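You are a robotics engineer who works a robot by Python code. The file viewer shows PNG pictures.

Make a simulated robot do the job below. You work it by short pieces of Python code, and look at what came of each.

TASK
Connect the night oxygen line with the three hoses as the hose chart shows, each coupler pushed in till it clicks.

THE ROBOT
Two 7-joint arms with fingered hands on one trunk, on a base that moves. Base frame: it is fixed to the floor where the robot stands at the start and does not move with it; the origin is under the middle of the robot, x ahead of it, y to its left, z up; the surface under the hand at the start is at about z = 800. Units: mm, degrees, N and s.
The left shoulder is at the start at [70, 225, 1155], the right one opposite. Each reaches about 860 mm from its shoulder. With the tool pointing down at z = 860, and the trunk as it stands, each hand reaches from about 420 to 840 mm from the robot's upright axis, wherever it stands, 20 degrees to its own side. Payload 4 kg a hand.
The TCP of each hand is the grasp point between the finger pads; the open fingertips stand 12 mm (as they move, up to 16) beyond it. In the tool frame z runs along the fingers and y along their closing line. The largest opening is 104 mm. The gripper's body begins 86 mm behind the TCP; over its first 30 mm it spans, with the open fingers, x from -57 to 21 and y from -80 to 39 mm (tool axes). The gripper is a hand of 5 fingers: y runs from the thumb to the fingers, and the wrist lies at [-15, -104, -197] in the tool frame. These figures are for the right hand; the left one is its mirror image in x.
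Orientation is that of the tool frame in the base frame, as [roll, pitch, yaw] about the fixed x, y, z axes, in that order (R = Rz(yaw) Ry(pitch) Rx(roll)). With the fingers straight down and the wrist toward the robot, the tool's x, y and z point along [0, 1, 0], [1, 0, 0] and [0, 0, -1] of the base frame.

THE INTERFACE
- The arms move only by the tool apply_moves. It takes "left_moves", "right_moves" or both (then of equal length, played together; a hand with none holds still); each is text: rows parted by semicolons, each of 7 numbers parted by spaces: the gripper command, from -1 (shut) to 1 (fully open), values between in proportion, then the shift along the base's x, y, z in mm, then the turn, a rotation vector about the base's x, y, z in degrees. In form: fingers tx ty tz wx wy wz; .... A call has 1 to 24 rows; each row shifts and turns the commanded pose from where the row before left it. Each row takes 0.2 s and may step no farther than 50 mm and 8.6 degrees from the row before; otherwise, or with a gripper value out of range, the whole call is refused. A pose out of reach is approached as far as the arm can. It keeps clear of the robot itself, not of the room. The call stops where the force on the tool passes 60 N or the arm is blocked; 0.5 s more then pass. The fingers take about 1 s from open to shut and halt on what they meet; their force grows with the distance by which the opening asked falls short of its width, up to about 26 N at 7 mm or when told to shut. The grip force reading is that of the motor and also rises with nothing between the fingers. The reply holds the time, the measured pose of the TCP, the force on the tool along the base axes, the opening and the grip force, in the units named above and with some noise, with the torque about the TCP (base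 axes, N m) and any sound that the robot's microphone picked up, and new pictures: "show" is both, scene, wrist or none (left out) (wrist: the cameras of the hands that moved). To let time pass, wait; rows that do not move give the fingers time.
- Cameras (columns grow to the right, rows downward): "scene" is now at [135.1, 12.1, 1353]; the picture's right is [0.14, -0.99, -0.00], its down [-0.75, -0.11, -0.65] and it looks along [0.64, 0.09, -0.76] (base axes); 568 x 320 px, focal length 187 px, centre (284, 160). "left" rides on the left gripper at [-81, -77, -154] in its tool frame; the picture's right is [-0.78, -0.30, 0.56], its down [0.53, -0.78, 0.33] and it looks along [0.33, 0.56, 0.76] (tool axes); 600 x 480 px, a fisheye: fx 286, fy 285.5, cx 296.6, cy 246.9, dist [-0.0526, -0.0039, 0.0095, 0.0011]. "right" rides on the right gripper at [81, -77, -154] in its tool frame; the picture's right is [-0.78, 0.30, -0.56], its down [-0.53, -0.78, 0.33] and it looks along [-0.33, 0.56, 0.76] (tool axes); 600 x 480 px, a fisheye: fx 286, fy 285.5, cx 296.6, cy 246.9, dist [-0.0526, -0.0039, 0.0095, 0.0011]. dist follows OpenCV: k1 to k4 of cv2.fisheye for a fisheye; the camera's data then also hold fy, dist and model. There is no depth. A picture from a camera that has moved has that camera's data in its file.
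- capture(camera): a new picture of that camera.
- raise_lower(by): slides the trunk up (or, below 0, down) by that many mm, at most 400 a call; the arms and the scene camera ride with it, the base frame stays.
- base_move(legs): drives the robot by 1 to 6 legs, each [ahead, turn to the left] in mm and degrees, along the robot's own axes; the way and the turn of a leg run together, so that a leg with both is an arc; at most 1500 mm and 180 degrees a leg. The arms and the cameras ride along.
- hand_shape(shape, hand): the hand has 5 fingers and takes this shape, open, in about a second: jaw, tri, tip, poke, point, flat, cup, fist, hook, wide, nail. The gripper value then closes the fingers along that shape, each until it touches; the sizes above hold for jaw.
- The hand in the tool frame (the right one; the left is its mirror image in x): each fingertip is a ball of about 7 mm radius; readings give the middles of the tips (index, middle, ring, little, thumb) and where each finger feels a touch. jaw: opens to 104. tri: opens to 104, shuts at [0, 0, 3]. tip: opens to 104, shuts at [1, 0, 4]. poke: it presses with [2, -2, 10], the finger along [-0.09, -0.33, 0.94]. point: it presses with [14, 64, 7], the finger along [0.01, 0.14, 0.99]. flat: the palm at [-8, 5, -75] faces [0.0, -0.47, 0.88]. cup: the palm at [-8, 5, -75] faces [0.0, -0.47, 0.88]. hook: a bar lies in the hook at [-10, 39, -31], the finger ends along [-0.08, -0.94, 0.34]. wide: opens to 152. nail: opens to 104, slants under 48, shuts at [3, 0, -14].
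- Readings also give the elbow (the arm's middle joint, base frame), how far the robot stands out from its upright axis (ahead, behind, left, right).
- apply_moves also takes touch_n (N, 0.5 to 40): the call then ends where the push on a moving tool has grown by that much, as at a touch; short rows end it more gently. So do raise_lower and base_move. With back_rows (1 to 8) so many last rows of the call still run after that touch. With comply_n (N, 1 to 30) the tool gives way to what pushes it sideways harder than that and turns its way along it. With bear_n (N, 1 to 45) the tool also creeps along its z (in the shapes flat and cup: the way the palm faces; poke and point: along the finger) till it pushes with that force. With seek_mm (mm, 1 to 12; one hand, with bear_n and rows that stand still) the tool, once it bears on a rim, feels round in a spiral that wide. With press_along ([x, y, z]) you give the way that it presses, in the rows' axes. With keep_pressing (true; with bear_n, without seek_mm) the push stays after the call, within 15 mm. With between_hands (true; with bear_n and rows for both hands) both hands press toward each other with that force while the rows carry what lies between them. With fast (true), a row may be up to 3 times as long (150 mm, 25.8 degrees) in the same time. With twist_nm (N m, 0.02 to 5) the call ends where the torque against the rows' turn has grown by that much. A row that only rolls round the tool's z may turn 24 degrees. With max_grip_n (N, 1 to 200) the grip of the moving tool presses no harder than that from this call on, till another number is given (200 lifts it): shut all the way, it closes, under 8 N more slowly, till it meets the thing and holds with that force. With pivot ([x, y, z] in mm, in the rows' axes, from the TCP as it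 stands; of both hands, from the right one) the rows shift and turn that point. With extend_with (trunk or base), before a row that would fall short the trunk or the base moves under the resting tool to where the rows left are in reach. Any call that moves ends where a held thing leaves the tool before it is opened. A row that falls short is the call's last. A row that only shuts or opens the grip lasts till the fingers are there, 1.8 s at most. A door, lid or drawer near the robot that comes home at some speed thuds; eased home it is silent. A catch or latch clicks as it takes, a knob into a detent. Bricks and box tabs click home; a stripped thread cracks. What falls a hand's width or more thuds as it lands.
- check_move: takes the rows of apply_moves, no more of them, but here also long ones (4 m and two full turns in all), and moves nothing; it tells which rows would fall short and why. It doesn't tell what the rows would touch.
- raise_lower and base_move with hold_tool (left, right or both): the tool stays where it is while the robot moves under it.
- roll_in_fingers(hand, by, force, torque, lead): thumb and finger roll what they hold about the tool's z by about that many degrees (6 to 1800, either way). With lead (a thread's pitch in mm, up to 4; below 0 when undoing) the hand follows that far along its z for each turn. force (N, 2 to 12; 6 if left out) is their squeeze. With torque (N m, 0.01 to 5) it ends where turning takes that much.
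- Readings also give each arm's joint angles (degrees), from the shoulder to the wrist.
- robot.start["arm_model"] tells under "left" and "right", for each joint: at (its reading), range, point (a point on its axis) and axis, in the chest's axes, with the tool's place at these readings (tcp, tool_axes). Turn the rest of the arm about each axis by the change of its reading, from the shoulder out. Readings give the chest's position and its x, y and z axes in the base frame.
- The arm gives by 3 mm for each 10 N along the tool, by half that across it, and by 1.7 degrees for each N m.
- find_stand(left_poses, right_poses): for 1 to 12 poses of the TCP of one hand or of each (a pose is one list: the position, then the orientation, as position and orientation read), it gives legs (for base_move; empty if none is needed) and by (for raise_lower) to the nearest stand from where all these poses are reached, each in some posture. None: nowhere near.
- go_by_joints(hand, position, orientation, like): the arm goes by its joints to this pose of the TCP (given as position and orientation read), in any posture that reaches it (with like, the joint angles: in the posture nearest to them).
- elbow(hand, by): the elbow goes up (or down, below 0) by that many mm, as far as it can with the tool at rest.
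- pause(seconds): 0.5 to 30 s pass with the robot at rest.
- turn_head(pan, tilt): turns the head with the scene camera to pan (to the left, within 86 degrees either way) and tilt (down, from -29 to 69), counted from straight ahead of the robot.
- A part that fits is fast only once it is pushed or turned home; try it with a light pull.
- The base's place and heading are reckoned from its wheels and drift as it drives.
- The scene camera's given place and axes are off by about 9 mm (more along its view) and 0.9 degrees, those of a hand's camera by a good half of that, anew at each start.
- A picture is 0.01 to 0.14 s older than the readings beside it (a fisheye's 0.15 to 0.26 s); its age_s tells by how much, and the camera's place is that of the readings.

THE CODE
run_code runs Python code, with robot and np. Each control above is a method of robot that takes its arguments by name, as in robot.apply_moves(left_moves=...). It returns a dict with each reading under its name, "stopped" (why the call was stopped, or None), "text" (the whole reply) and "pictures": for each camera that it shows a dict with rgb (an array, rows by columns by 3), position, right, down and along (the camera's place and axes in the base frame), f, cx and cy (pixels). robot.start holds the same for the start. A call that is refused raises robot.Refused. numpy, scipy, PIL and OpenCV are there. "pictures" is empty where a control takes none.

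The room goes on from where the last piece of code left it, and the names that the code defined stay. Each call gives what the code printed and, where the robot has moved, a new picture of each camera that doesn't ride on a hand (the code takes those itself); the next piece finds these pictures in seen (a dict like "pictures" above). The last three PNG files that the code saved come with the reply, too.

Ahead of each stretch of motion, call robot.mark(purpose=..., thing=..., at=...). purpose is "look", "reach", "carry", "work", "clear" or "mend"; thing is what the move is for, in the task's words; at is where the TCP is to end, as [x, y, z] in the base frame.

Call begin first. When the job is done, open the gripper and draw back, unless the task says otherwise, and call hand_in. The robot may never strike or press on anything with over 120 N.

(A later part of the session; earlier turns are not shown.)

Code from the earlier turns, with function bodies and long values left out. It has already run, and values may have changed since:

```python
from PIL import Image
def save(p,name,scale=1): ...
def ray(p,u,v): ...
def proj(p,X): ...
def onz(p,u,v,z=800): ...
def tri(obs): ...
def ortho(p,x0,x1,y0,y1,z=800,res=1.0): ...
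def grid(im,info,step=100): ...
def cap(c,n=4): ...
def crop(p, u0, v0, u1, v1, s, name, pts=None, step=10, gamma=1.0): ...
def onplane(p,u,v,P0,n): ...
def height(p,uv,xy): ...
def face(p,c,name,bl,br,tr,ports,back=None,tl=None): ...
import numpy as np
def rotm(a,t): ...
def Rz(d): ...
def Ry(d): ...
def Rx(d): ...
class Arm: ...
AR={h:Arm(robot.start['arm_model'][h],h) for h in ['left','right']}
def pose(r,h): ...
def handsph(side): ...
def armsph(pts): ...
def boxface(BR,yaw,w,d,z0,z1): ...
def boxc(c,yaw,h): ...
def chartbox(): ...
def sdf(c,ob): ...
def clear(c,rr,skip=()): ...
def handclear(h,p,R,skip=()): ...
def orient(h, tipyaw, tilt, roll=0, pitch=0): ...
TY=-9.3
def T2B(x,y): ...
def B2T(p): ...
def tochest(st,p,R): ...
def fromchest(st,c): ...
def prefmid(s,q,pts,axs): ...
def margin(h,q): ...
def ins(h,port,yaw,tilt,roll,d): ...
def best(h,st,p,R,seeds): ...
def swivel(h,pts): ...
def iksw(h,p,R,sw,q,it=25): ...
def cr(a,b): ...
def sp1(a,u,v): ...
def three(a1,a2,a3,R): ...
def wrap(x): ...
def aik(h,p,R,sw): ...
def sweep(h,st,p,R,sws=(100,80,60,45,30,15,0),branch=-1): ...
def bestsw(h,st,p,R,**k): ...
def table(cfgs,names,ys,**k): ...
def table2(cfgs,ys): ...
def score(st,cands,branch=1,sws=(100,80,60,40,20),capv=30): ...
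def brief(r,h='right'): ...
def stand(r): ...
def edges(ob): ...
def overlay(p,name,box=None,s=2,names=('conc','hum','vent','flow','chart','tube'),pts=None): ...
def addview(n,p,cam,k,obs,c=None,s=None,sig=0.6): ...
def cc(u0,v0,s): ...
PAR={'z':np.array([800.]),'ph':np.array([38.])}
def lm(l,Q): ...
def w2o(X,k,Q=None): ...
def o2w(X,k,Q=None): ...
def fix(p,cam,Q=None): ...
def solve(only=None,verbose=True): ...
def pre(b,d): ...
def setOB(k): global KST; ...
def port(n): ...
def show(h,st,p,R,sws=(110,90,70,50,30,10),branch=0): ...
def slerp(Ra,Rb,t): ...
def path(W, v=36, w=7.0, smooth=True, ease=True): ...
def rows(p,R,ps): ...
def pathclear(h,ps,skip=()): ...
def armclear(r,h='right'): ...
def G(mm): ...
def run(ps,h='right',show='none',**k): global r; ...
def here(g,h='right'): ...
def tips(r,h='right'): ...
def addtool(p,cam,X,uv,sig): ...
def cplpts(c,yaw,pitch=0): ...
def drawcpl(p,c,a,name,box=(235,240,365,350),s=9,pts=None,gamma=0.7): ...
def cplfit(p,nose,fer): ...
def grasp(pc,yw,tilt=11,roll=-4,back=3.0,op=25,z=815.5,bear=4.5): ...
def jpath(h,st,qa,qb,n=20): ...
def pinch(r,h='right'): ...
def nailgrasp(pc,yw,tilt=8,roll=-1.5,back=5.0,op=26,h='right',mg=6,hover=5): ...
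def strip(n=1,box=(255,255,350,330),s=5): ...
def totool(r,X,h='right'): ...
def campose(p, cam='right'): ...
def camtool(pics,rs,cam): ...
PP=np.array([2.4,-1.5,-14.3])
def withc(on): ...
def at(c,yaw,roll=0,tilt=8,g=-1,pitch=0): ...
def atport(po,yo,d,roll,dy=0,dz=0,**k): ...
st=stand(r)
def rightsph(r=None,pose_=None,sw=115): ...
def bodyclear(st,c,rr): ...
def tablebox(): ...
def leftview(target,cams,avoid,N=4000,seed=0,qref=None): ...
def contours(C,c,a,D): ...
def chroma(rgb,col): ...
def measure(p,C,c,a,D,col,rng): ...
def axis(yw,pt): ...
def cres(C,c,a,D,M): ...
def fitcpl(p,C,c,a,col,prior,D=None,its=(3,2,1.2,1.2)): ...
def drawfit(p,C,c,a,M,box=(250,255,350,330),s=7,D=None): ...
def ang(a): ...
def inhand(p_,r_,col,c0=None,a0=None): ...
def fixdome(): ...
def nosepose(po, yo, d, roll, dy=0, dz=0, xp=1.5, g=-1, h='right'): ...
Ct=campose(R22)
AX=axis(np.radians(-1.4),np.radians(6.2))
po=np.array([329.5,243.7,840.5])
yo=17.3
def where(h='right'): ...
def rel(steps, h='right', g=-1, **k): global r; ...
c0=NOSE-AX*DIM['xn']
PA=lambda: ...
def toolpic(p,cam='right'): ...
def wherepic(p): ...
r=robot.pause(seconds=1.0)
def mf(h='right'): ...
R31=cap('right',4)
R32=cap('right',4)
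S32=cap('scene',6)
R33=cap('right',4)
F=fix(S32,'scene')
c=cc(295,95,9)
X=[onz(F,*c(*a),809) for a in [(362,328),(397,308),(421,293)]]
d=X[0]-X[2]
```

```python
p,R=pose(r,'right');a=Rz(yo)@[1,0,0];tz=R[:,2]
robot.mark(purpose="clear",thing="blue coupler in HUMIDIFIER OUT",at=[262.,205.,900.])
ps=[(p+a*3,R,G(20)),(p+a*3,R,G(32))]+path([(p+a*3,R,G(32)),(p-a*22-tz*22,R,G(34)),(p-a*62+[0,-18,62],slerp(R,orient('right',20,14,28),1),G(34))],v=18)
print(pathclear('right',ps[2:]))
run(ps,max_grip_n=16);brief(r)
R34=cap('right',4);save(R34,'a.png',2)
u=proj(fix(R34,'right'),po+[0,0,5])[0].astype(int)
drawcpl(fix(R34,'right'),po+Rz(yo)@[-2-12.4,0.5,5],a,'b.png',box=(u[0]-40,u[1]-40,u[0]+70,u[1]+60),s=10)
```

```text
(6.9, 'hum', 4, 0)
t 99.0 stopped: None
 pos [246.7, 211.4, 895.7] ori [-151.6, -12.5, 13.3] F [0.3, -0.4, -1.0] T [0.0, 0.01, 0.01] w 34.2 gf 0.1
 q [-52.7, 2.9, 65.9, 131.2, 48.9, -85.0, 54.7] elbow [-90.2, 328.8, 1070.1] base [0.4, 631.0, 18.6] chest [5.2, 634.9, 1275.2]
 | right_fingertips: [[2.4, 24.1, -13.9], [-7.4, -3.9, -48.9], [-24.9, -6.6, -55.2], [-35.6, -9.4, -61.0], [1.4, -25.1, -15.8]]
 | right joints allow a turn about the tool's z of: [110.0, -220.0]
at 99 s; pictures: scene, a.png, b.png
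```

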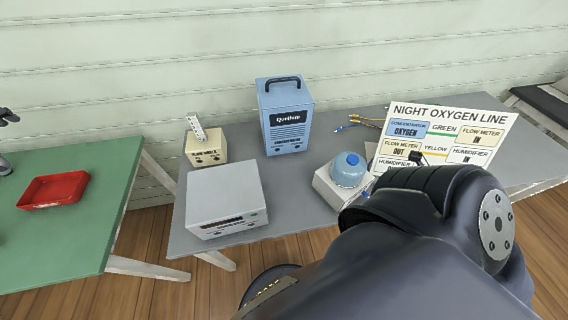

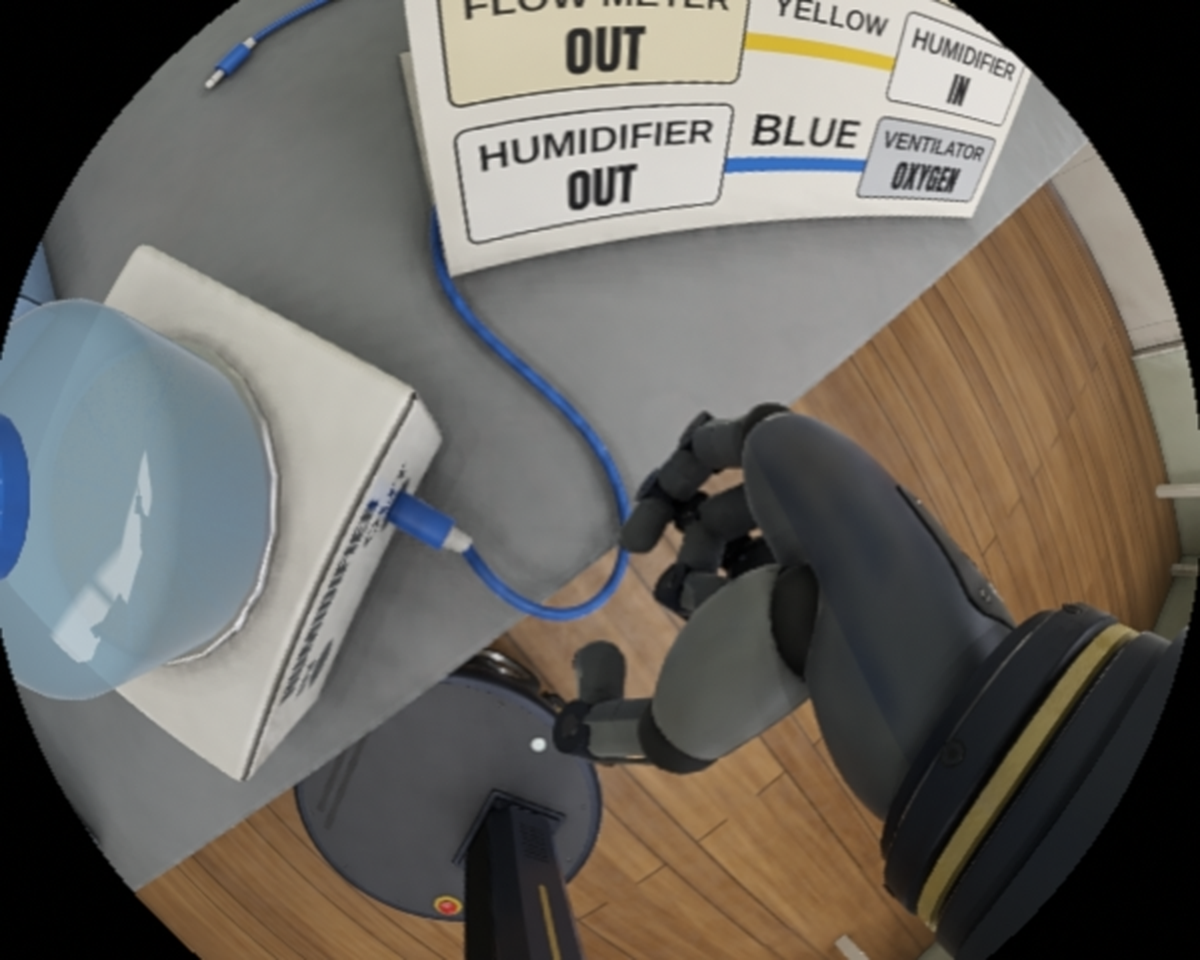

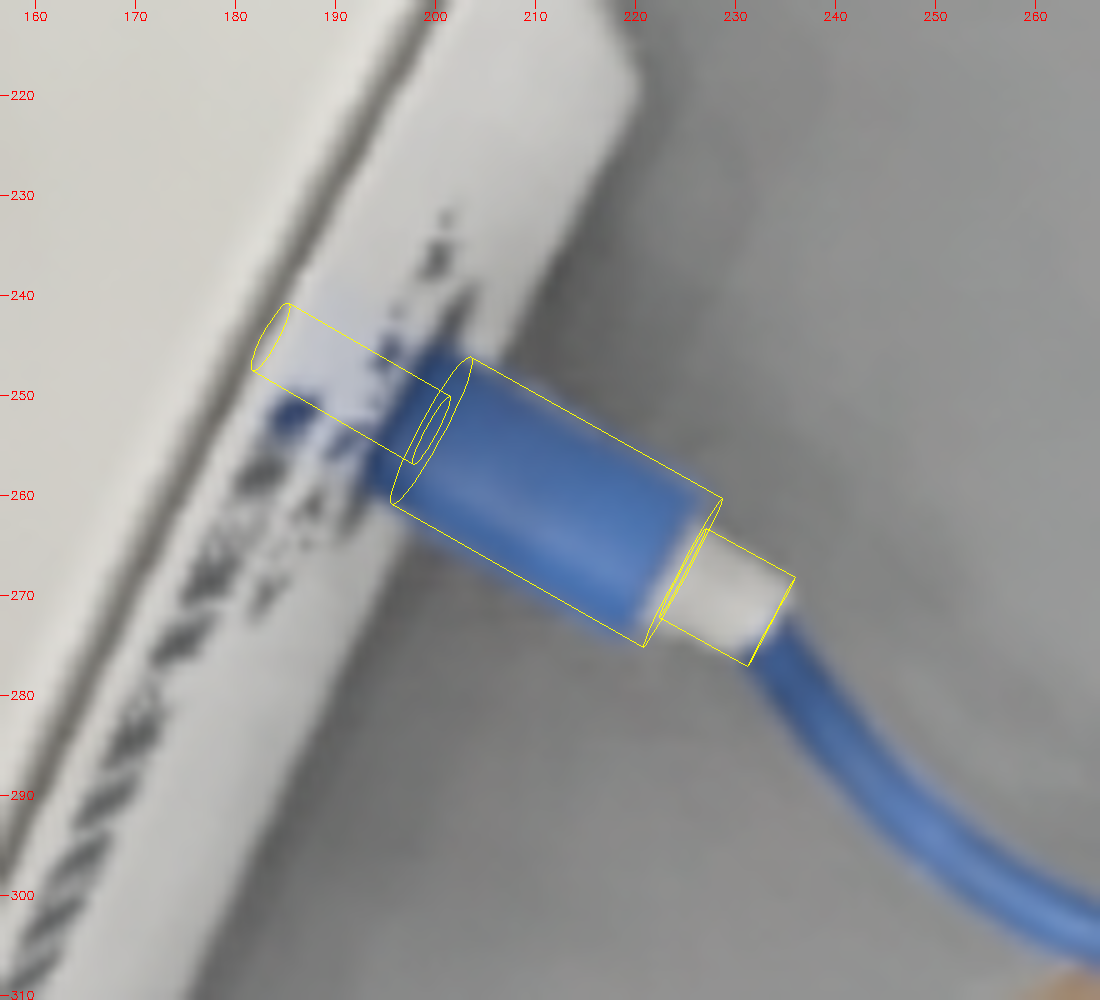

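```python
ZC=809.0
print(cplfit(fix(R34,'right'),(211/2,83/2),(249/2,42/2)))
pc=np.array([680.,141.,809.]);yw=106
def at(c,yaw,roll=0,tilt=8,g=-1,pitch=0):
    R=orient('right',yaw,tilt,roll,pitch);return np.array(c,float)-R@PP,R,g
for y_,tl in ((100,-10),(95,-8),(100,-15),(106,-15)):
    w=at(pc,y_,0,tl);print(y_,tl,handclear('right',*w[:2]),[(o[0],round(o[1]),round(o[2]),o[3][4:].round().tolist()) for o in sweep('right',st,*w[:2],sws=(115,100,85),branch=-1)])
g=G(30)
Wc=[at((320,178,965),22,20,8,g),at((440,186,1000),32,5,8,g),at((570,200,960),60,0,2,g),at((660,160,890),92,0,-10,g),at(pc+[0,0,30],100,-1,-12,g)]
ps=path([here(G(34))]+Wc,v=38);print(len(ps),pathclear('right',ps))
for w in Wc: print([(o[0],round(o[1]),round(o[2])) for o in sweep('right',st,*w[:2],sws=(130,115,100),branch=-1)])
print(robot.check_move(right_moves=rows(*pose(r,'right'),ps+[at(pc,100,-1,-12,g)]))['text'].split('\n')[0])
```

```text
(array([686.8, 144.2, 809. ]), np.float64(112.16575220701552), np.float64(45.814941312058096))
100 -10 (46.6, 'chart', 0) [(115, 46, 25, [66.0, -37.0, -31.0]), (100, 46, 23, [76.0, -31.0, -27.0]), (85, 46, 23, [88.0, -25.0, -26.0])]
95 -8 (48.5, 'chart', 0) [(115, 46, 27, [62.0, -37.0, -23.0]), (100, 46, 25, [72.0, -31.0, -19.0]), (85, 46, 24, [84.0, -25.0, -16.0])]
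100 -15 (54.8, 'chart', 0) [(115, 50, 35, [55.0, -35.0, -24.0]), (100, 50, 33, [63.0, -29.0, -17.0]), (85, 50, 32, [71.0, -23.0, -11.0])]
106 -15 (47.1, 'chart', 0) [(115, 48, 28, [65.0, -35.0, -38.0]), (100, 48, 25, [75.0, -29.0, -33.0]), (85, 48, 25, [86.0, -23.0, -31.0])]
18 (21.9, 'chart', 12, 8)
[(130, 12, 180), (115, 10, 188), (100, -3, 196)]
[(130, 15, 145), (115, 15, 156), (100, 15, 164)]
[(130, 37, 85), (115, 37, 111), (100, 27, 128)]
[(130, 59, 55), (115, 65, 56), (100, 64, 55)]
[(130, 54, 31), (115, 54, 28), (100, 54, 27)]
every row is in reach
at 99 s; pictures: scene
```

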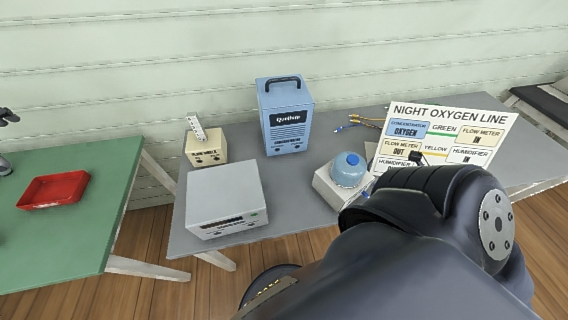

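```python
robot.mark(purpose="reach",thing="second blue hose coupler",at=[682.,142.,795.])
pc=np.array([683.,142.5,809.])
Wc[-1]=at(pc+[0,0,30],101,-1,-13,g)
ps=path([here(G(34))]+Wc,v=38);run(ps);brief(r);print(armclear(r))
R35=cap('right');r35=r
c35=drawcpl(fix(R35,'right'),pc,axis(np.radians(110),0),'a.png',box=(225,240,365,360));save(R35,'b.png',2)
```

```text
t 103.1 stopped: None
 pos [688.4, 136.5, 826.4] ori [179.2, 13.1, 100.5] F [0.0, 0.1, -0.4] T [0.02, 0.0, -0.03] w 30.8 gf 0.0
 q [11.4, 59.0, -11.1, 55.7, 63.1, -35.4, -20.8] elbow [284.1, 194.4, 1109.1] base [0.4, 631.0, 18.6] chest [5.2, 635.0, 1275.1]
 | right_fingertips: [[2.2, 21.7, -14.1], [-7.4, -3.9, -48.9], [-24.9, -6.6, -55.2], [-37.0, -9.5, -60.4], [1.6, -23.4, -14.8]]
 | right joints allow a turn about the tool's z of: [110.0, -40.0]
('arm', (32.5, 'chart', 11), 'hand', (47.8, 'chart', 0), 'swivel', 107, 'margin', 54)
at 103 s; pictures: scene, a.png, b.png
```

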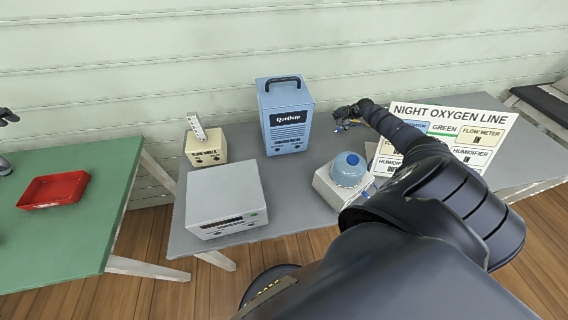

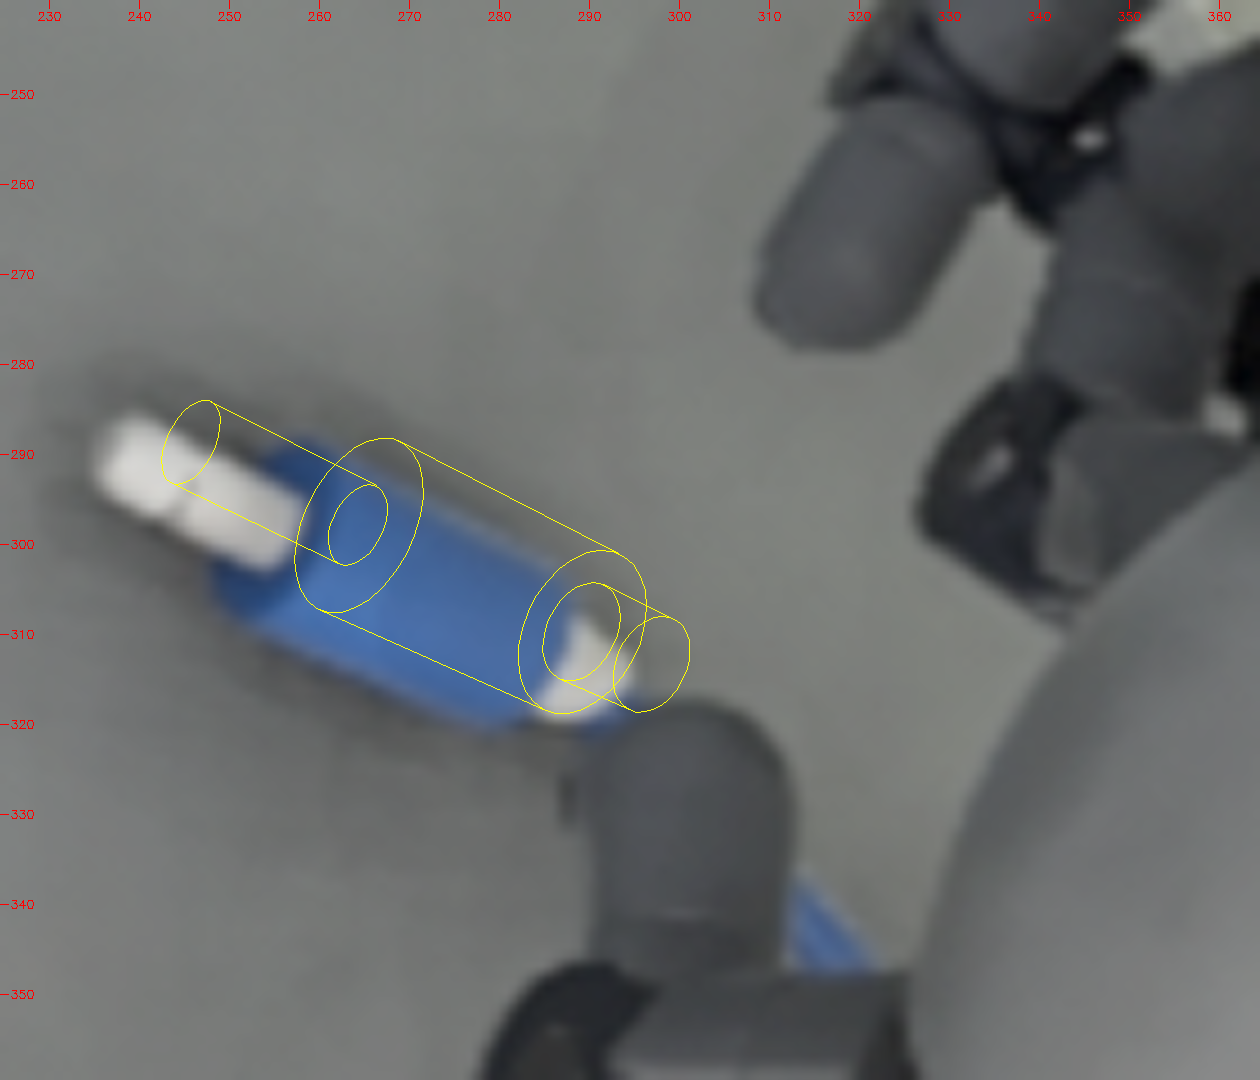

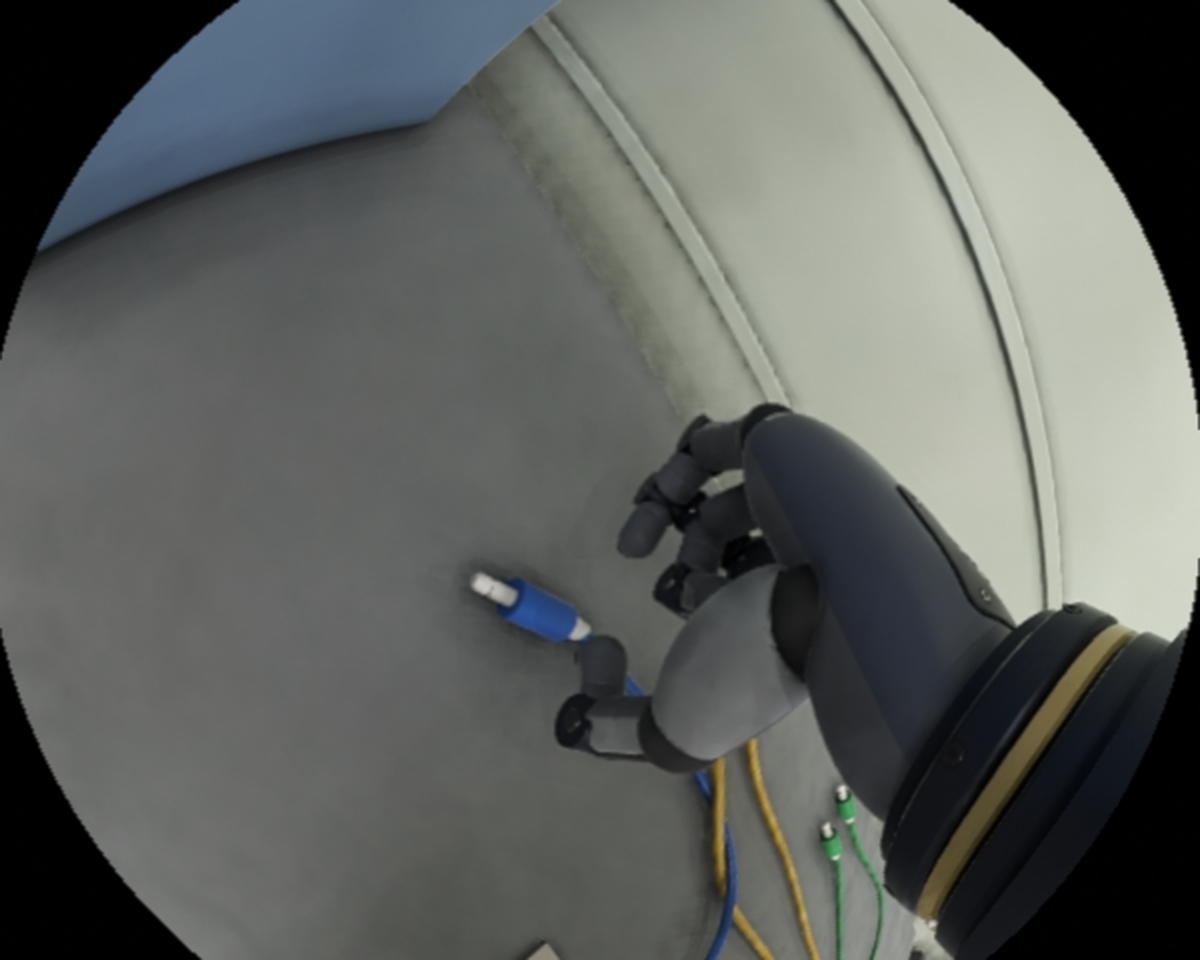

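```python
def ontable(p,nose,fer,col,z=808.5,cam='right',name='a.png'):
    C=fix(p,cam);N=onz(C,*nose,z);Fe=onz(C,*fer,z);a=(N-Fe)/np.linalg.norm(N-Fe);c=(N-25.8*a+Fe+18*a)/2
    c,a,M,e,n=fitcpl(p,C,c,a,col,lambda c,a:[(c[2]-z)/0.02,a[2]/0.002],its=(3,2,1.3))
    c2,a2,M2,e2,n2=fitcpl(p,C,c,a,col,lambda c,a:[(c[2]-z)/10,a[2]/0.002],its=(1.5,1.3))
    print('coupler',c,ang(a),round(e,2),n,'| by size',c2,round(e2,2))
    u=proj(C,c)[0].astype(int);Image.fromarray(drawfit(p,C,c,a,M,box=(u[0]-60,u[1]-45,u[0]+50,u[1]+40))).save(name)
    return c,float(ang(a)[0])
def nailgrasp(pc,yw,tilt=8,roll=-1.0,back=5.0,op=26,h='right',yawh=None,hover=2.0):
    a=Rz(yw)@[1,0,0];Rg=orient(h,yw if yawh is None else yawh,tilt,roll);pp=pinch(r,h)
    c=pc-back*a;c[2]=pc[2]+hover;pg=c-Rg@pp
    ps=path([here(G(op),h),(pg+[0,0,9],Rg,G(op)),(pg,Rg,G(op))],v=13,w=5);print(pathclear(h,ps))
    run(ps,h)
    if r['stopped']: brief(r,h);return
    p,R=pose(r,h);print('off',p-pg)
    run([(p,R,G(op))]*5,h,bear_n=3,press_along=[0,0,-1]);print(r[h+'_force'],tips(r,h)[[0,4]])
def shut(h='right',op=26):
    p,R=pose(r,h)
    run([(p,R,G(op))]*1+[(p,R,-1)]*3,h,bear_n=3,press_along=[0,0,-1],max_grip_n=6);brief(r,h);print(tips(r,h)[[0,4]])
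pc,yw=ontable(R35,c35(143,467),c35(585,672),'blue')
nailgrasp(pc,yw,tilt=-13,back=1,op=28,yawh=yw-6)
R36=cap('right');r36=r
drawcpl(fix(R36,'right'),pc,axis(np.radians(yw),0),'b.png',box=(250,240,380,350),pts=tips(r)[[0,4]]);print(armclear(r))
```

```text
coupler [677.1 147.9 808.5] [109.    1.3] 0.26 79 | by size [679.7 145.3 804.3] 0.28
(45.8, 'chart', 0, 2)
off [-1.  -0.7 -3. ]
[-0.5, -0.1, 2.9] [[699.1 149.4 808.4]
 [657.3 140.2 807.8]]
('arm', (27.9, 'chart', 10), 'hand', (44.9, 'chart', 0), 'swivel', 107, 'margin', 50)
at 105 s; pictures: scene, a.png, b.png
```

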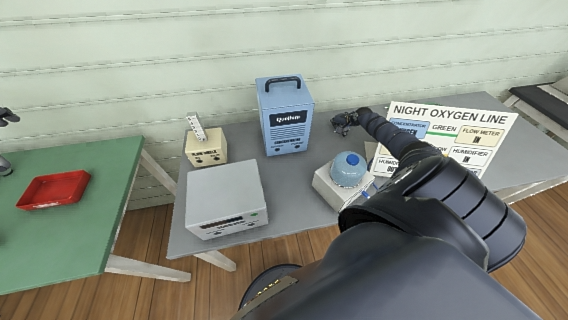

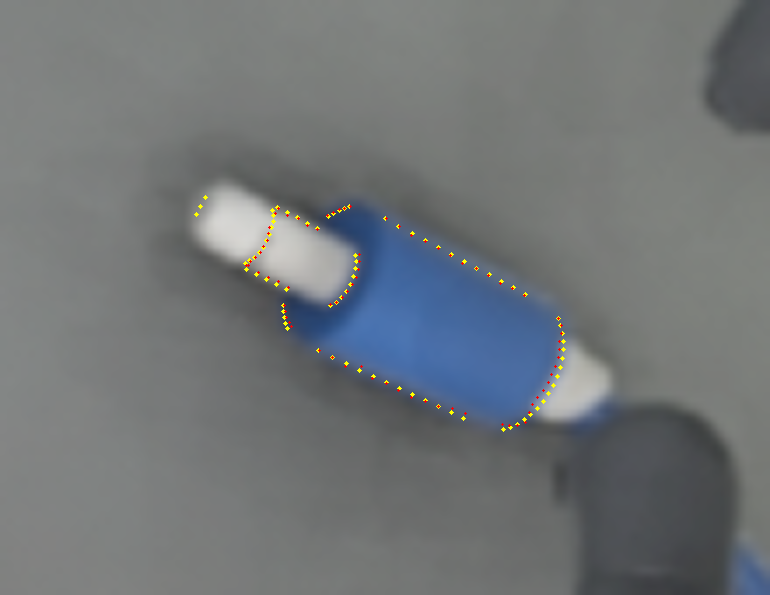

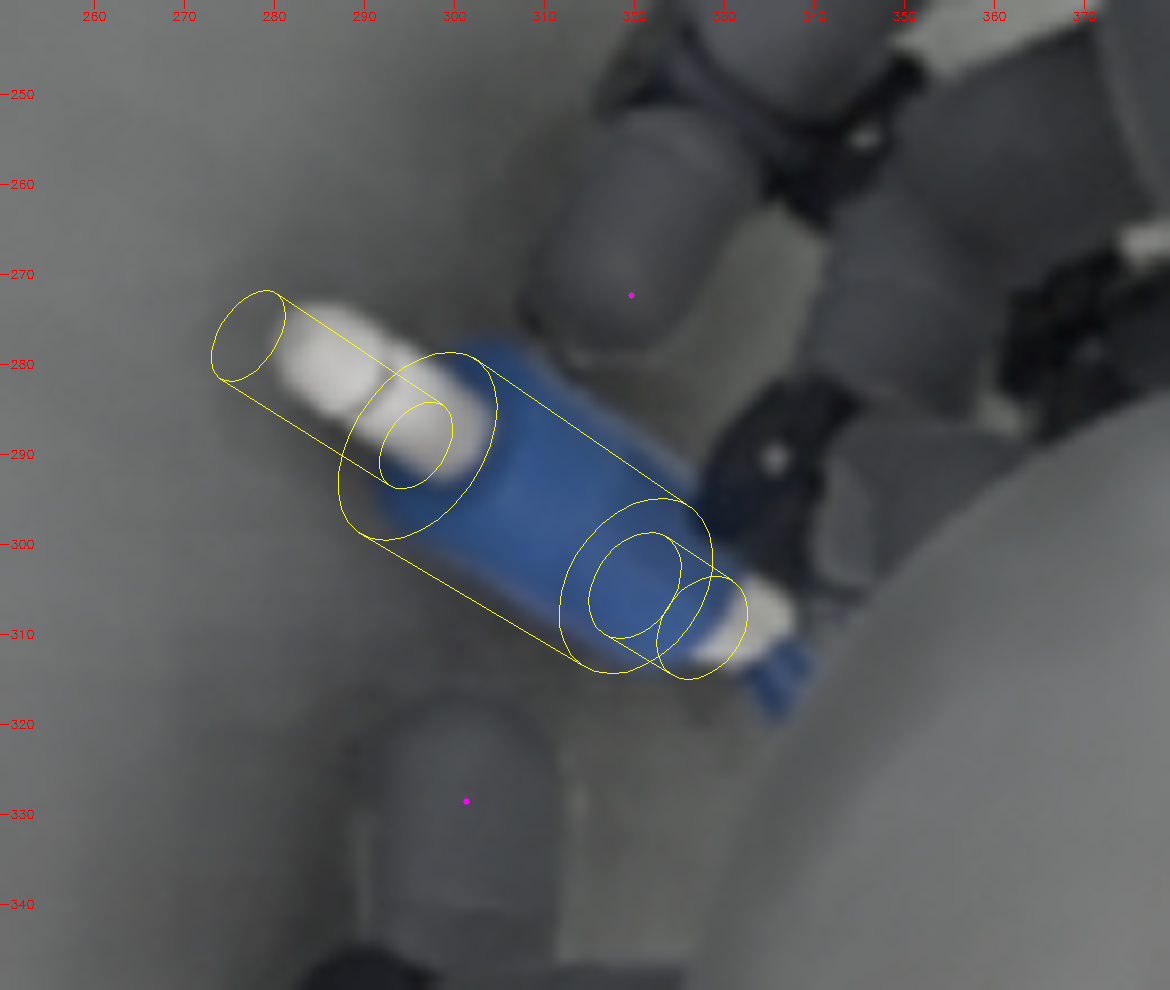

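```python
def fam(st,w,sws=(115,100,85,70,55)):
    return ' '.join('%d:m%d/c%d/J7 %d'%(o[0],o[1],min(o[2],99),o[3][6]) for o in sweep('right',st,*w[:2],sws=sws,branch=1))
def standafter(st,legs,dz=0):
    x,y,h=st[:3]
    for d,t in legs:
        for i in range(20): h+=t/40;x+=d/20*np.cos(np.radians(h));y+=d/20*np.sin(np.radians(h));h+=t/40
    return (x,y,h,st[3]+dz)
vL,yv=port('ventL');vR,_=port('ventR');print(vL,vR,yv)
for legs,dz in (([(-200,0)],-40),([(-230,30)],-40),([(0,25),(-250,0)],-40)):
    s2=standafter(st,legs,dz);print(legs,np.round(s2),'shoulder',fromchest(s2,AR['right'].pt[1]))
    for c_,y_ in (((585,235),85),((585,235),100),((600,215),75)):
        w=at((*c_,808),y_,-1,10);print('  ',c_,y_,handclear('right',*w[:2])[:2],fam(s2,w,(100,85,70,55)))
    for n,w in (('gap',at((320,178,965),20,15,10)),('front',at((215,330,930),10,20,10)),('front2',at((215,560,910),0,25,10)),('vR',at(vR-[30,0,0],yv,25,10)),('vL',at(vL-[30,0,0],yv,25,10)),('vLpre',at(vL-[110,0,-40],yv,25,10))):
        print('  ',n,fam(s2,w))
```

```text
[348.2 777.  844.6] [340.8 668.2 844.6] -3.896590140370082
[(-200, 0)] [-185.  571.   19.   81.] shoulder [ -46.7  379.8 1235.9]
   (585, 235) 85 (34.2, 'hum') 100:m1/c26/J7 -170 85:m3/c31/J7 -168 70:m2/c35/J7 -169 55:m-4/c35/J7 -176
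   (585, 235) 100 (26.2, 'dome2') 100:m22/c36/J7 149 85:m24/c42/J7 147 70:m27/c43/J7 142 55:m27/c44/J7 136
   (600, 215) 75 (44.1, 'hum') 100:m15/c26/J7 -156 85:m18/c31/J7 -153 70:m19/c35/J7 -152 55:m16/c37/J7 -155
   gap 115:m15/c99/J7 -82 100:m18/c99/J7 -73 85:m23/c99/J7 -66 70:m23/c99/J7 -59 55:m23/c99/J7 -52
   front 115:m0/c99/J7 -41 100:m0/c99/J7 -29 85:m0/c99/J7 -19 70:m0/c99/J7 -10 55:m0/c99/J7 -1
   front2 115:m0/c93/J7 15 100:m10/c99/J7 23 85:m15/c99/J7 29 70:m15/c99/J7 33 55:m11/c99/J7 37
   vR 115:m11/c86/J7 4 100:m20/c95/J7 11 85:m30/c99/J7 16 70:m27/c99/J7 19 55:m15/c99/J7 20
   vL 115:m16/c96/J7 2 100:m22/c98/J7 6 85:m21/c99/J7 9 70:m18/c99/J7 11 55:m14/c99/J7 10
   vLpre 115:m7/c99/J7 17 100:m16/c99/J7 22 85:m22/c99/J7 25 70:m18/c99/J7 26 55:m13/c99/J7 25
[(-230, 30)] [-184.  509.   49.   81.] shoulder [  30.5  412.3 1235.9]
   (585, 235) 85 (34.2, 'hum') 100:m11/c31/J7 -160 85:m18/c38/J7 -153 70:m15/c40/J7 -147 55:m6/c41/J7 -141
   (585, 235) 100 (26.2, 'dome2') 100:m7/c38/J7 164 85:m9/c38/J7 162 70:m15/c38/J7 156 55:m15/c40/J7 140
   (600, 215) 75 (44.1, 'hum') 100:m26/c32/J7 -145 85:m26/c40/J7 -137 70:m19/c42/J7 -127 55:m12/c43/J7 -116
   gap 115:m6/c99/J7 -90 100:m-7/c99/J7 -81 85:m-4/c99/J7 -72 70:m0/c99/J7 -64 55:m2/c99/J7 -56
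   front 115:m-11/c99/J7 -54 100:m-11/c99/J7 -41 85:m-11/c99/J7 -29 70:m-11/c99/J7 -17 55:m-11/c99/J7 -5
   front2 115:m-2/c40/J7 29 100:m1/c73/J7 38 85:m1/c99/J7 45 70:m1/c99/J7 51 55:m-1/c99/J7 56
   vR 115:m7/c34/J7 17 100:m17/c74/J7 24 85:m29/c94/J7 30 70:m26/c99/J7 34 55:m8/c99/J7 37
   vL 115:m10/c72/J7 16 100:m19/c91/J7 22 85:m29/c95/J7 26 70:m29/c99/J7 28 55:m14/c99/J7 28
   vLpre 115:m4/c96/J7 31 100:m14/c99/J7 37 85:m25/c99/J7 40 70:m28/c99/J7 42 55:m15/c99/J7 41
[(0, 25), (-250, 0)] [-176.  462.   44.   81.] shoulder [  29.6  347.4 1235.9]
   (585, 235) 85 (34.2, 'hum') 100:m29/c41/J7 -142 85:m37/c44/J7 -131 70:m37/c46/J7 -118 55:m30/c47/J7 -99
   (585, 235) 100 (26.2, 'dome2') 100:m-5/c31/J7 -177 85:m-2/c32/J7 -174 70:m-2/c33/J7 -174 55:m-1/c34/J7 173
   (600, 215) 75 (44.1, 'hum') 100:m27/c44/J7 -129 85:m30/c47/J7 -118 70:m31/c48/J7 -105 55:m27/c49/J7 -88
   gap 115:m7/c99/J7 -78 100:m3/c99/J7 -68 85:m7/c99/J7 -58 70:m7/c99/J7 -50 55:m7/c99/J7 -41
   front 115:m-13/c99/J7 -27 100:m-13/c99/J7 -13 85:m-13/c99/J7 -1 70:m-13/c99/J7 9 55:m-13/c99/J7 19
   front2 115:m-2/c29/J7 34 100:m9/c72/J7 42 85:m11/c99/J7 47 70:m11/c99/J7 51 55:m7/c99/J7 54
   vR 115:m9/c38/J7 18 100:m18/c78/J7 24 85:m29/c94/J7 29 70:m28/c99/J7 32 55:m13/c99/J7 33
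   vL 115:m13/c84/J7 13 100:m21/c93/J7 17 85:m29/c97/J7 20 70:m30/c99/J7 21 55:m17/c99/J7 21
   vLpre 115:m6/c99/J7 27 100:m15/c99/J7 32 85:m25/c99/J7 35 70:m31/c99/J7 35 55:m18/c99/J7 34
at 105 s; pictures: none, as the robot has not moved
```

```python
def TB(x,y): return w2o([*T2B(x,y),0],KST)[:2]
HY=TY+PAR['st1'][2]
TG={}
for n,rolls in (('ventL',(10,25,40)),('ventR',(10,25,40)),('flowO',(-10,0,35,45)),('flowI',(-10,5,20,50)),('conc',(-12,)),('humI',(10,25,38))):
    p_,y_=port(n);TG[n]=[]
    for ro in rolls:
        w=[at(p_-Rz(y_)@[d,0,0],y_,ro,9) for d in (14,42)];cl=min(handclear('right',*x[:2])[:2] for x in w);print(n,ro,cl,end='; ')
        TG[n].append((ro,w[1]))
    print()
def famtable(cfgs,names,ys,br,j7):
    print('      ',''.join('%11d'%y for y in ys))
    for hd,xx,tz in cfgs:
        print('heading',hd,'x',xx,'trunk',tz)
        for n in names:
            row=''
            for yy in ys:
                s2=(*TB(xx,yy),hd+HY,tz);b=(-9,0,0)
                for ro,w in TG[n]:
                    for o in sweep('right',s2,*w[:2],sws=(120,100,80,60,40),branch=br):
                        if j7[0]<o[3][6]<j7[1] and min(o[1],o[2])>b[0]: b=(min(o[1],o[2]),ro,o[0])
                row+='     .     ' if b[0]<4 else ' %2d/%3d@%-3d'%b
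            print('%6s'%n,row)
print('negative family')
famtable([(90,-30,100),(60,-30,100),(30,-30,100),(0,-30,100),(-30,-30,50)],list(TG),list(range(400,1301,100)),-1,(-60,172))
```

```text
ventL 10 (3.7, 'vent'); ventL 25 (3.7, 'vent'); ventL 40 (3.7, 'vent'); 
ventR 10 (3.7, 'vent'); ventR 25 (3.7, 'vent'); ventR 40 (3.7, 'vent'); 
flowO -10 (3.7, 'flow'); flowO 0 (3.9, 'flow'); flowO 35 (4.9, 'flow'); flowO 45 (4.6, 'flow'); 
flowI -10 (3.7, 'flow'); flowI 5 (3.7, 'flow'); flowI 20 (3.7, 'flow'); flowI 50 (-3.9, 'tube'); 
conc -12 (-0.5, 'vent'); 
humI 10 (3.7, 'hum'); humI 25 (3.7, 'hum'); humI 38 (-2.4, 'cap'); 
negative family
               400        500        600        700        800        900       1000       1100       1200       1300
heading 90 x -30 trunk 100
 ventL      .          .          .          .          .          .          .          .          .          .     
 ventR      .          .          .          .          .          .          .          .          .          .     
 flowO      .          .       5/ 45@120 18/ 45@120 17/ 45@120 16/ 35@120 17/  0@120 14/-10@120 15/  0@120 14/-10@120
 flowI   4/  5@120     .          .      13/ 50@120 17/ 50@120 17/ 50@120 17/ 20@120 16/-10@120 15/ 20@120 16/-10@120
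  conc      .          .          .       6/-12@120 14/-12@120 15/-12@120 16/-12@120 11/-12@120     .          .     
  humI      .          .          .          .       5/ 38@120  5/ 10@120     .          .          .          .     
heading 60 x -30 trunk 100
 ventL      .          .          .          .          .          .          .          .          .       9/ 40@120
 ventR      .          .          .          .          .          .          .          .      11/ 40@120 10/ 10@120
 flowO      .       5/-10@40      .          .      18/ 45@120 21/ 35@120 19/ 35@120 17/ 35@120 21/-10@120 20/-10@120
 flowI      .          .          .          .       8/ 50@120 22/ 50@120 20/ 50@120 18/ 50@120 19/  5@120 20/-10@120
  conc      .          .          .          .       4/-12@100 14/-12@120 15/-12@120 16/-12@120 17/-12@120     .     
  humI      .          .          .          .      10/ 38@120 10/ 25@120  7/ 10@120     .          .          .     
heading 30 x -30 trunk 100
 ventL      .          .          .          .          .          .          .          .      12/ 40@120 17/ 25@120
 ventR      .          .          .          .          .          .       4/ 40@120 15/ 40@120 17/ 25@120 17/ 10@120
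 flowO      .          .       6/  0@100     .       8/ 45@120 22/ 45@120 31/ 45@120 34/ 45@40  46/ 45@40  44/ 35@40 
 flowI      .       7/ 50@120  8/ 20@120  4/  5@120     .      14/ 50@120 30/ 50@120 34/ 50@100 45/ 50@40  31/ 50@40 
  conc   9/-12@60      .          .          .          .      12/-12@80  23/-12@80  22/-12@100 23/-12@100 27/-12@80 
  humI      .          .       4/ 38@120 16/ 38@120 17/ 25@120 17/ 10@120 15/ 10@120 16/ 25@80      .          .     
heading 0 x -30 trunk 100
 ventL      .          .          .          .          .          .          .       5/ 40@120 15/ 40@120 30/ 40@40 
 ventR      .          .          .          .          .          .       6/ 40@120 17/ 40@120 32/ 40@40  44/ 40@40 
 flowO      .          .          .      13/ 45@120 17/ 45@120 25/ 45@120 34/ 45@120 44/ 45@100 57/ 45@80  55/ 45@80 
 flowI      .          .          .       9/ 50@100 14/ 50@120 20/ 50@120 30/ 50@120 37/ 50@100 51/ 50@80  58/ 50@80 
  conc      .          .       8/-12@80  10/-12@80  11/-12@80  16/-12@80  23/-12@80  29/-12@80  33/-12@60  30/-12@60 
  humI  11/ 38@120  6/ 38@120  8/ 38@120 16/ 38@120 30/ 38@40  46/ 38@40  46/ 25@40  44/ 25@120 16/ 10@120     .     
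heading -30 x -30 trunk 50
 ventL      .          .          .          .          .          .      11/ 40@120 14/ 40@120 23/ 40@100 37/ 40@80 
 ventR      .          .          .          .       6/ 40@120 13/ 40@120 16/ 40@120 25/ 40@100 40/ 40@80  51/ 40@80 
 flowO      .          .          .          .          .       9/ 45@100 21/ 45@100 29/ 45@100 33/ 45@100 30/  0@100
 flowI      .          .          .          .          .          .      15/ 50@100 25/ 50@100 31/ 50@100 32/ 20@100
  conc      .          .          .          .          .      14/-12@100 22/-12@80  25/-12@80      .          .     
  humI  18/ 38@120 19/ 38@120 20/ 38@100 27/ 38@100 40/ 38@80  50/ 38@80  55/ 10@80  60/ 10@100     .          .
at 105 s; pictures: none, as the robot has not moved
```

```python
print('positive family')
famtable([(90,-30,100),(60,-30,100),(27,-61,120),(27,-61,280),(45,-30,250)],list(TG),list(range(0,901,100)),1,(-172,172))
```

```text
positive family
                 0        100        200        300        400        500        600        700        800        900
heading 90 x -30 trunk 100
 ventL      .          .      44/ 40@80  41/ 40@80  36/ 25@80  30/ 10@80  13/ 10@100     .          .          .     
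 ventR  20/ 40@120 44/ 40@80  41/ 40@80  36/ 25@80  28/ 10@80  12/ 10@100     .          .          .          .     
 flowO      .          .      35/ 45@100 55/ 45@80  46/ 45@80  39/ 35@60  28/ 35@40  33/  0@40  18/  0@40  16/ 35@120
 flowI      .          .          .      54/ 50@80  51/ 50@80  42/ 50@80  31/ 50@40  30/ 20@40  35/-10@40  17/ 50@120
  conc      .          .      13/-12@60  16/-12@60  18/-12@60  33/-12@40   4/-12@40      .          .          .     
  humI  24/ 10@80  14/ 10@80      .          .          .          .          .          .          .       5/ 10@120
heading 60 x -30 trunk 100
 ventL      .          .          .      21/ 40@100 32/ 40@80  32/ 25@80  28/ 10@80  17/ 10@100  4/ 10@120     .     
 ventR      .          .      24/ 40@100 33/ 40@80  31/ 25@80  28/ 10@80  15/ 10@100     .          .          .     
 flowO      .          .          .      21/ 45@120 45/ 45@80  45/ 45@80  42/ 35@80  29/ 35@100 22/ 35@100 27/  0@60 
 flowI      .          .          .          .      46/ 50@100 46/ 50@80  44/ 50@80  32/ 50@80  30/ 20@80  24/ 20@80 
  conc      .          .          .      12/-12@60  16/-12@60  18/-12@60  17/-12@60  16/-12@60  18/-12@40   5/-12@40 
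  humI  33/ 25@80  24/ 25@80  17/ 10@80   4/ 10@100     .          .          .          .      10/ 38@120     .     
heading 27 x -61 trunk 120
 ventL      .          .          .          .          .      16/ 40@120 28/ 40@100 22/ 25@80  17/ 10@80  10/ 10@100
 ventR      .          .          .          .      18/ 40@120 30/ 40@100 22/ 25@80  18/ 10@80   9/ 10@100     .     
 flowO      .          .          .          .          .      16/ 45@100 40/ 45@100 42/ 45@100 45/ 45@80  43/ 35@80 
 flowI      .          .          .          .          .          .      28/ 50@100 44/ 50@100 42/ 50@80  46/ 50@80 
  conc      .          .          .          .          .      16/-12@60  18/-12@60  19/-12@60  22/-12@60  26/-12@60 
  humI  15/ 38@120 29/ 38@100 26/ 38@100 18/ 10@80  10/ 10@80      .       9/ 38@120 17/ 38@120 19/ 38@120 19/ 38@120
heading 27 x -61 trunk 280
 ventL      .          .          .          .          .       8/ 40@120 23/ 40@100 27/ 25@100 24/ 10@100 21/ 10@100
 ventR      .          .          .          .      11/ 40@120 24/ 40@100 28/ 25@100 25/ 10@100 19/ 10@100  7/ 10@60 
 flowO      .          .          .          .          .          .          .      41/ 45@80  45/ 45@80  43/ 45@80 
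 flowI      .          .          .          .          .          .          .      31/ 50@100 44/ 50@80  47/ 50@80 
  conc      .          .          .          .          .          .      10/-12@100 27/-12@80  34/-12@60  23/-12@60 
  humI   5/ 38@120 23/ 38@100 24/ 25@100 23/ 10@100 11/ 10@100     .      13/ 38@100 20/ 38@120 23/ 38@120 21/ 25@100
heading 45 x -30 trunk 250
 ventL      .          .          .          .       9/ 40@120 24/ 40@100 30/ 25@100 28/ 10@100 20/ 10@100 17/ 10@120
 ventR      .          .          .      12/ 40@120 27/ 40@100 32/ 25@100 27/ 10@100 21/ 10@100 14/ 10@120     .     
 flowO      .          .          .          .          .      37/ 45@100 43/ 35@80  38/ 35@80  33/ 35@60  32/  0@60 
 flowI      .          .          .          .          .          .      43/ 50@80  42/ 20@80  41/ 20@80  32/ 20@80 
  conc      .          .          .          .          .      23/-12@60  27/-12@60  28/-12@60  28/-12@40  23/-12@40 
  humI  26/ 38@100 31/ 25@100 23/ 10@100 21/ 10@100  9/ 10@100     .       4/ 38@100 12/ 38@100 14/ 25@100  8/ 10@100
at 105 s; pictures: none, as the robot has not moved
```

```python
shut(op=28)
if r['right_width']>6:
    p,R=pose(r,'right');PP=pinch(r)
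    tg=at((605,238,808.5),88,-1,-8)
    robot.mark(purpose="carry",thing="second blue hose coupler, clear of the chart",at=tg[0].tolist())
    tg=at((605,238,809),90,-1,-13);print(handclear('right',*tg[:2]))
    ps=[(p+[0,0,6],R,-1)]+path([(p+[0,0,6],R,-1),(p+[-10,14,12],R,-1),(tg[0]+[8,-10,12],tg[1],-1),tg],v=20,w=5)
    print(pathclear('right',ps))
    if pathclear('right',ps)[0]>15:
        run(ps,max_grip_n=14);brief(r);print(armclear(r))
        R37=cap('right');save(R37,'a.png',2)
```

```text
t 106.6 stopped: None
 pos [680.0, 142.2, 795.3] ori [178.4, 12.9, 102.7] F [0.8, 0.2, 4.8] T [0.02, -0.01, -0.02] w 12.2 gf 5.6
 q [10.7, 56.0, -11.0, 52.1, 68.1, -31.6, -29.6] elbow [279.1, 205.0, 1097.4] base [0.4, 631.0, 18.6] chest [4.7, 635.4, 1275.2]
 | right_mean force: [-0.02, -0.17, 3.63]
 | right_fingertips: [[3.5, 11.8, -14.7], [-7.4, -3.9, -48.9], [-24.9, -6.6, -55.2], [-36.8, -9.5, -61.7], [1.4, -16.9, -15.2]]
 | right_touch: [[5.3, 6.3, -8.5], -, -, -, [4.0, -9.0, -14.7]]
 | right joints allow a turn about the tool's z of: [0.0, -30.0]
[[689.6 151.3 809.2]
 [662.1 142.9 809.3]]
(28.6, 'dome2', 0)
(28.6, 'dome2', 0, 8)
t 108.8 stopped: None
 pos [608.8, 230.1, 793.8] ori [179.2, 13.4, 89.9] F [0.2, -0.3, -0.2] T [0.0, -0.01, 0.01] w 10.4 gf 6.3
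 q [-10.3, 50.9, 0.2, 86.5, 23.2, -46.3, 25.2] elbow [207.5, 195.9, 1068.1] base [0.4, 631.0, 18.6] chest [5.0, 634.8, 1275.3]
 | right_fingertips: [[3.4, 11.2, -13.6], [-7.7, -2.3, -59.2], [-25.3, -5.3, -65.6], [-37.2, -5.9, -70.7], [2.8, -14.6, -15.1]]
 | right_touch: [[2.1, 7.2, -12.9], -, -, -, [3.5, -8.5, -14.5]]
 | right joints allow a turn about the tool's z of: [150.0, -110.0]
 | the right forearm leant on something, up to 7 N
('arm', (-0.3, 'dome3', 10), 'hand', (30.3, 'dome2', 0), 'swivel', 110, 'margin', 56)
at 109 s; pictures: scene, a.png
```

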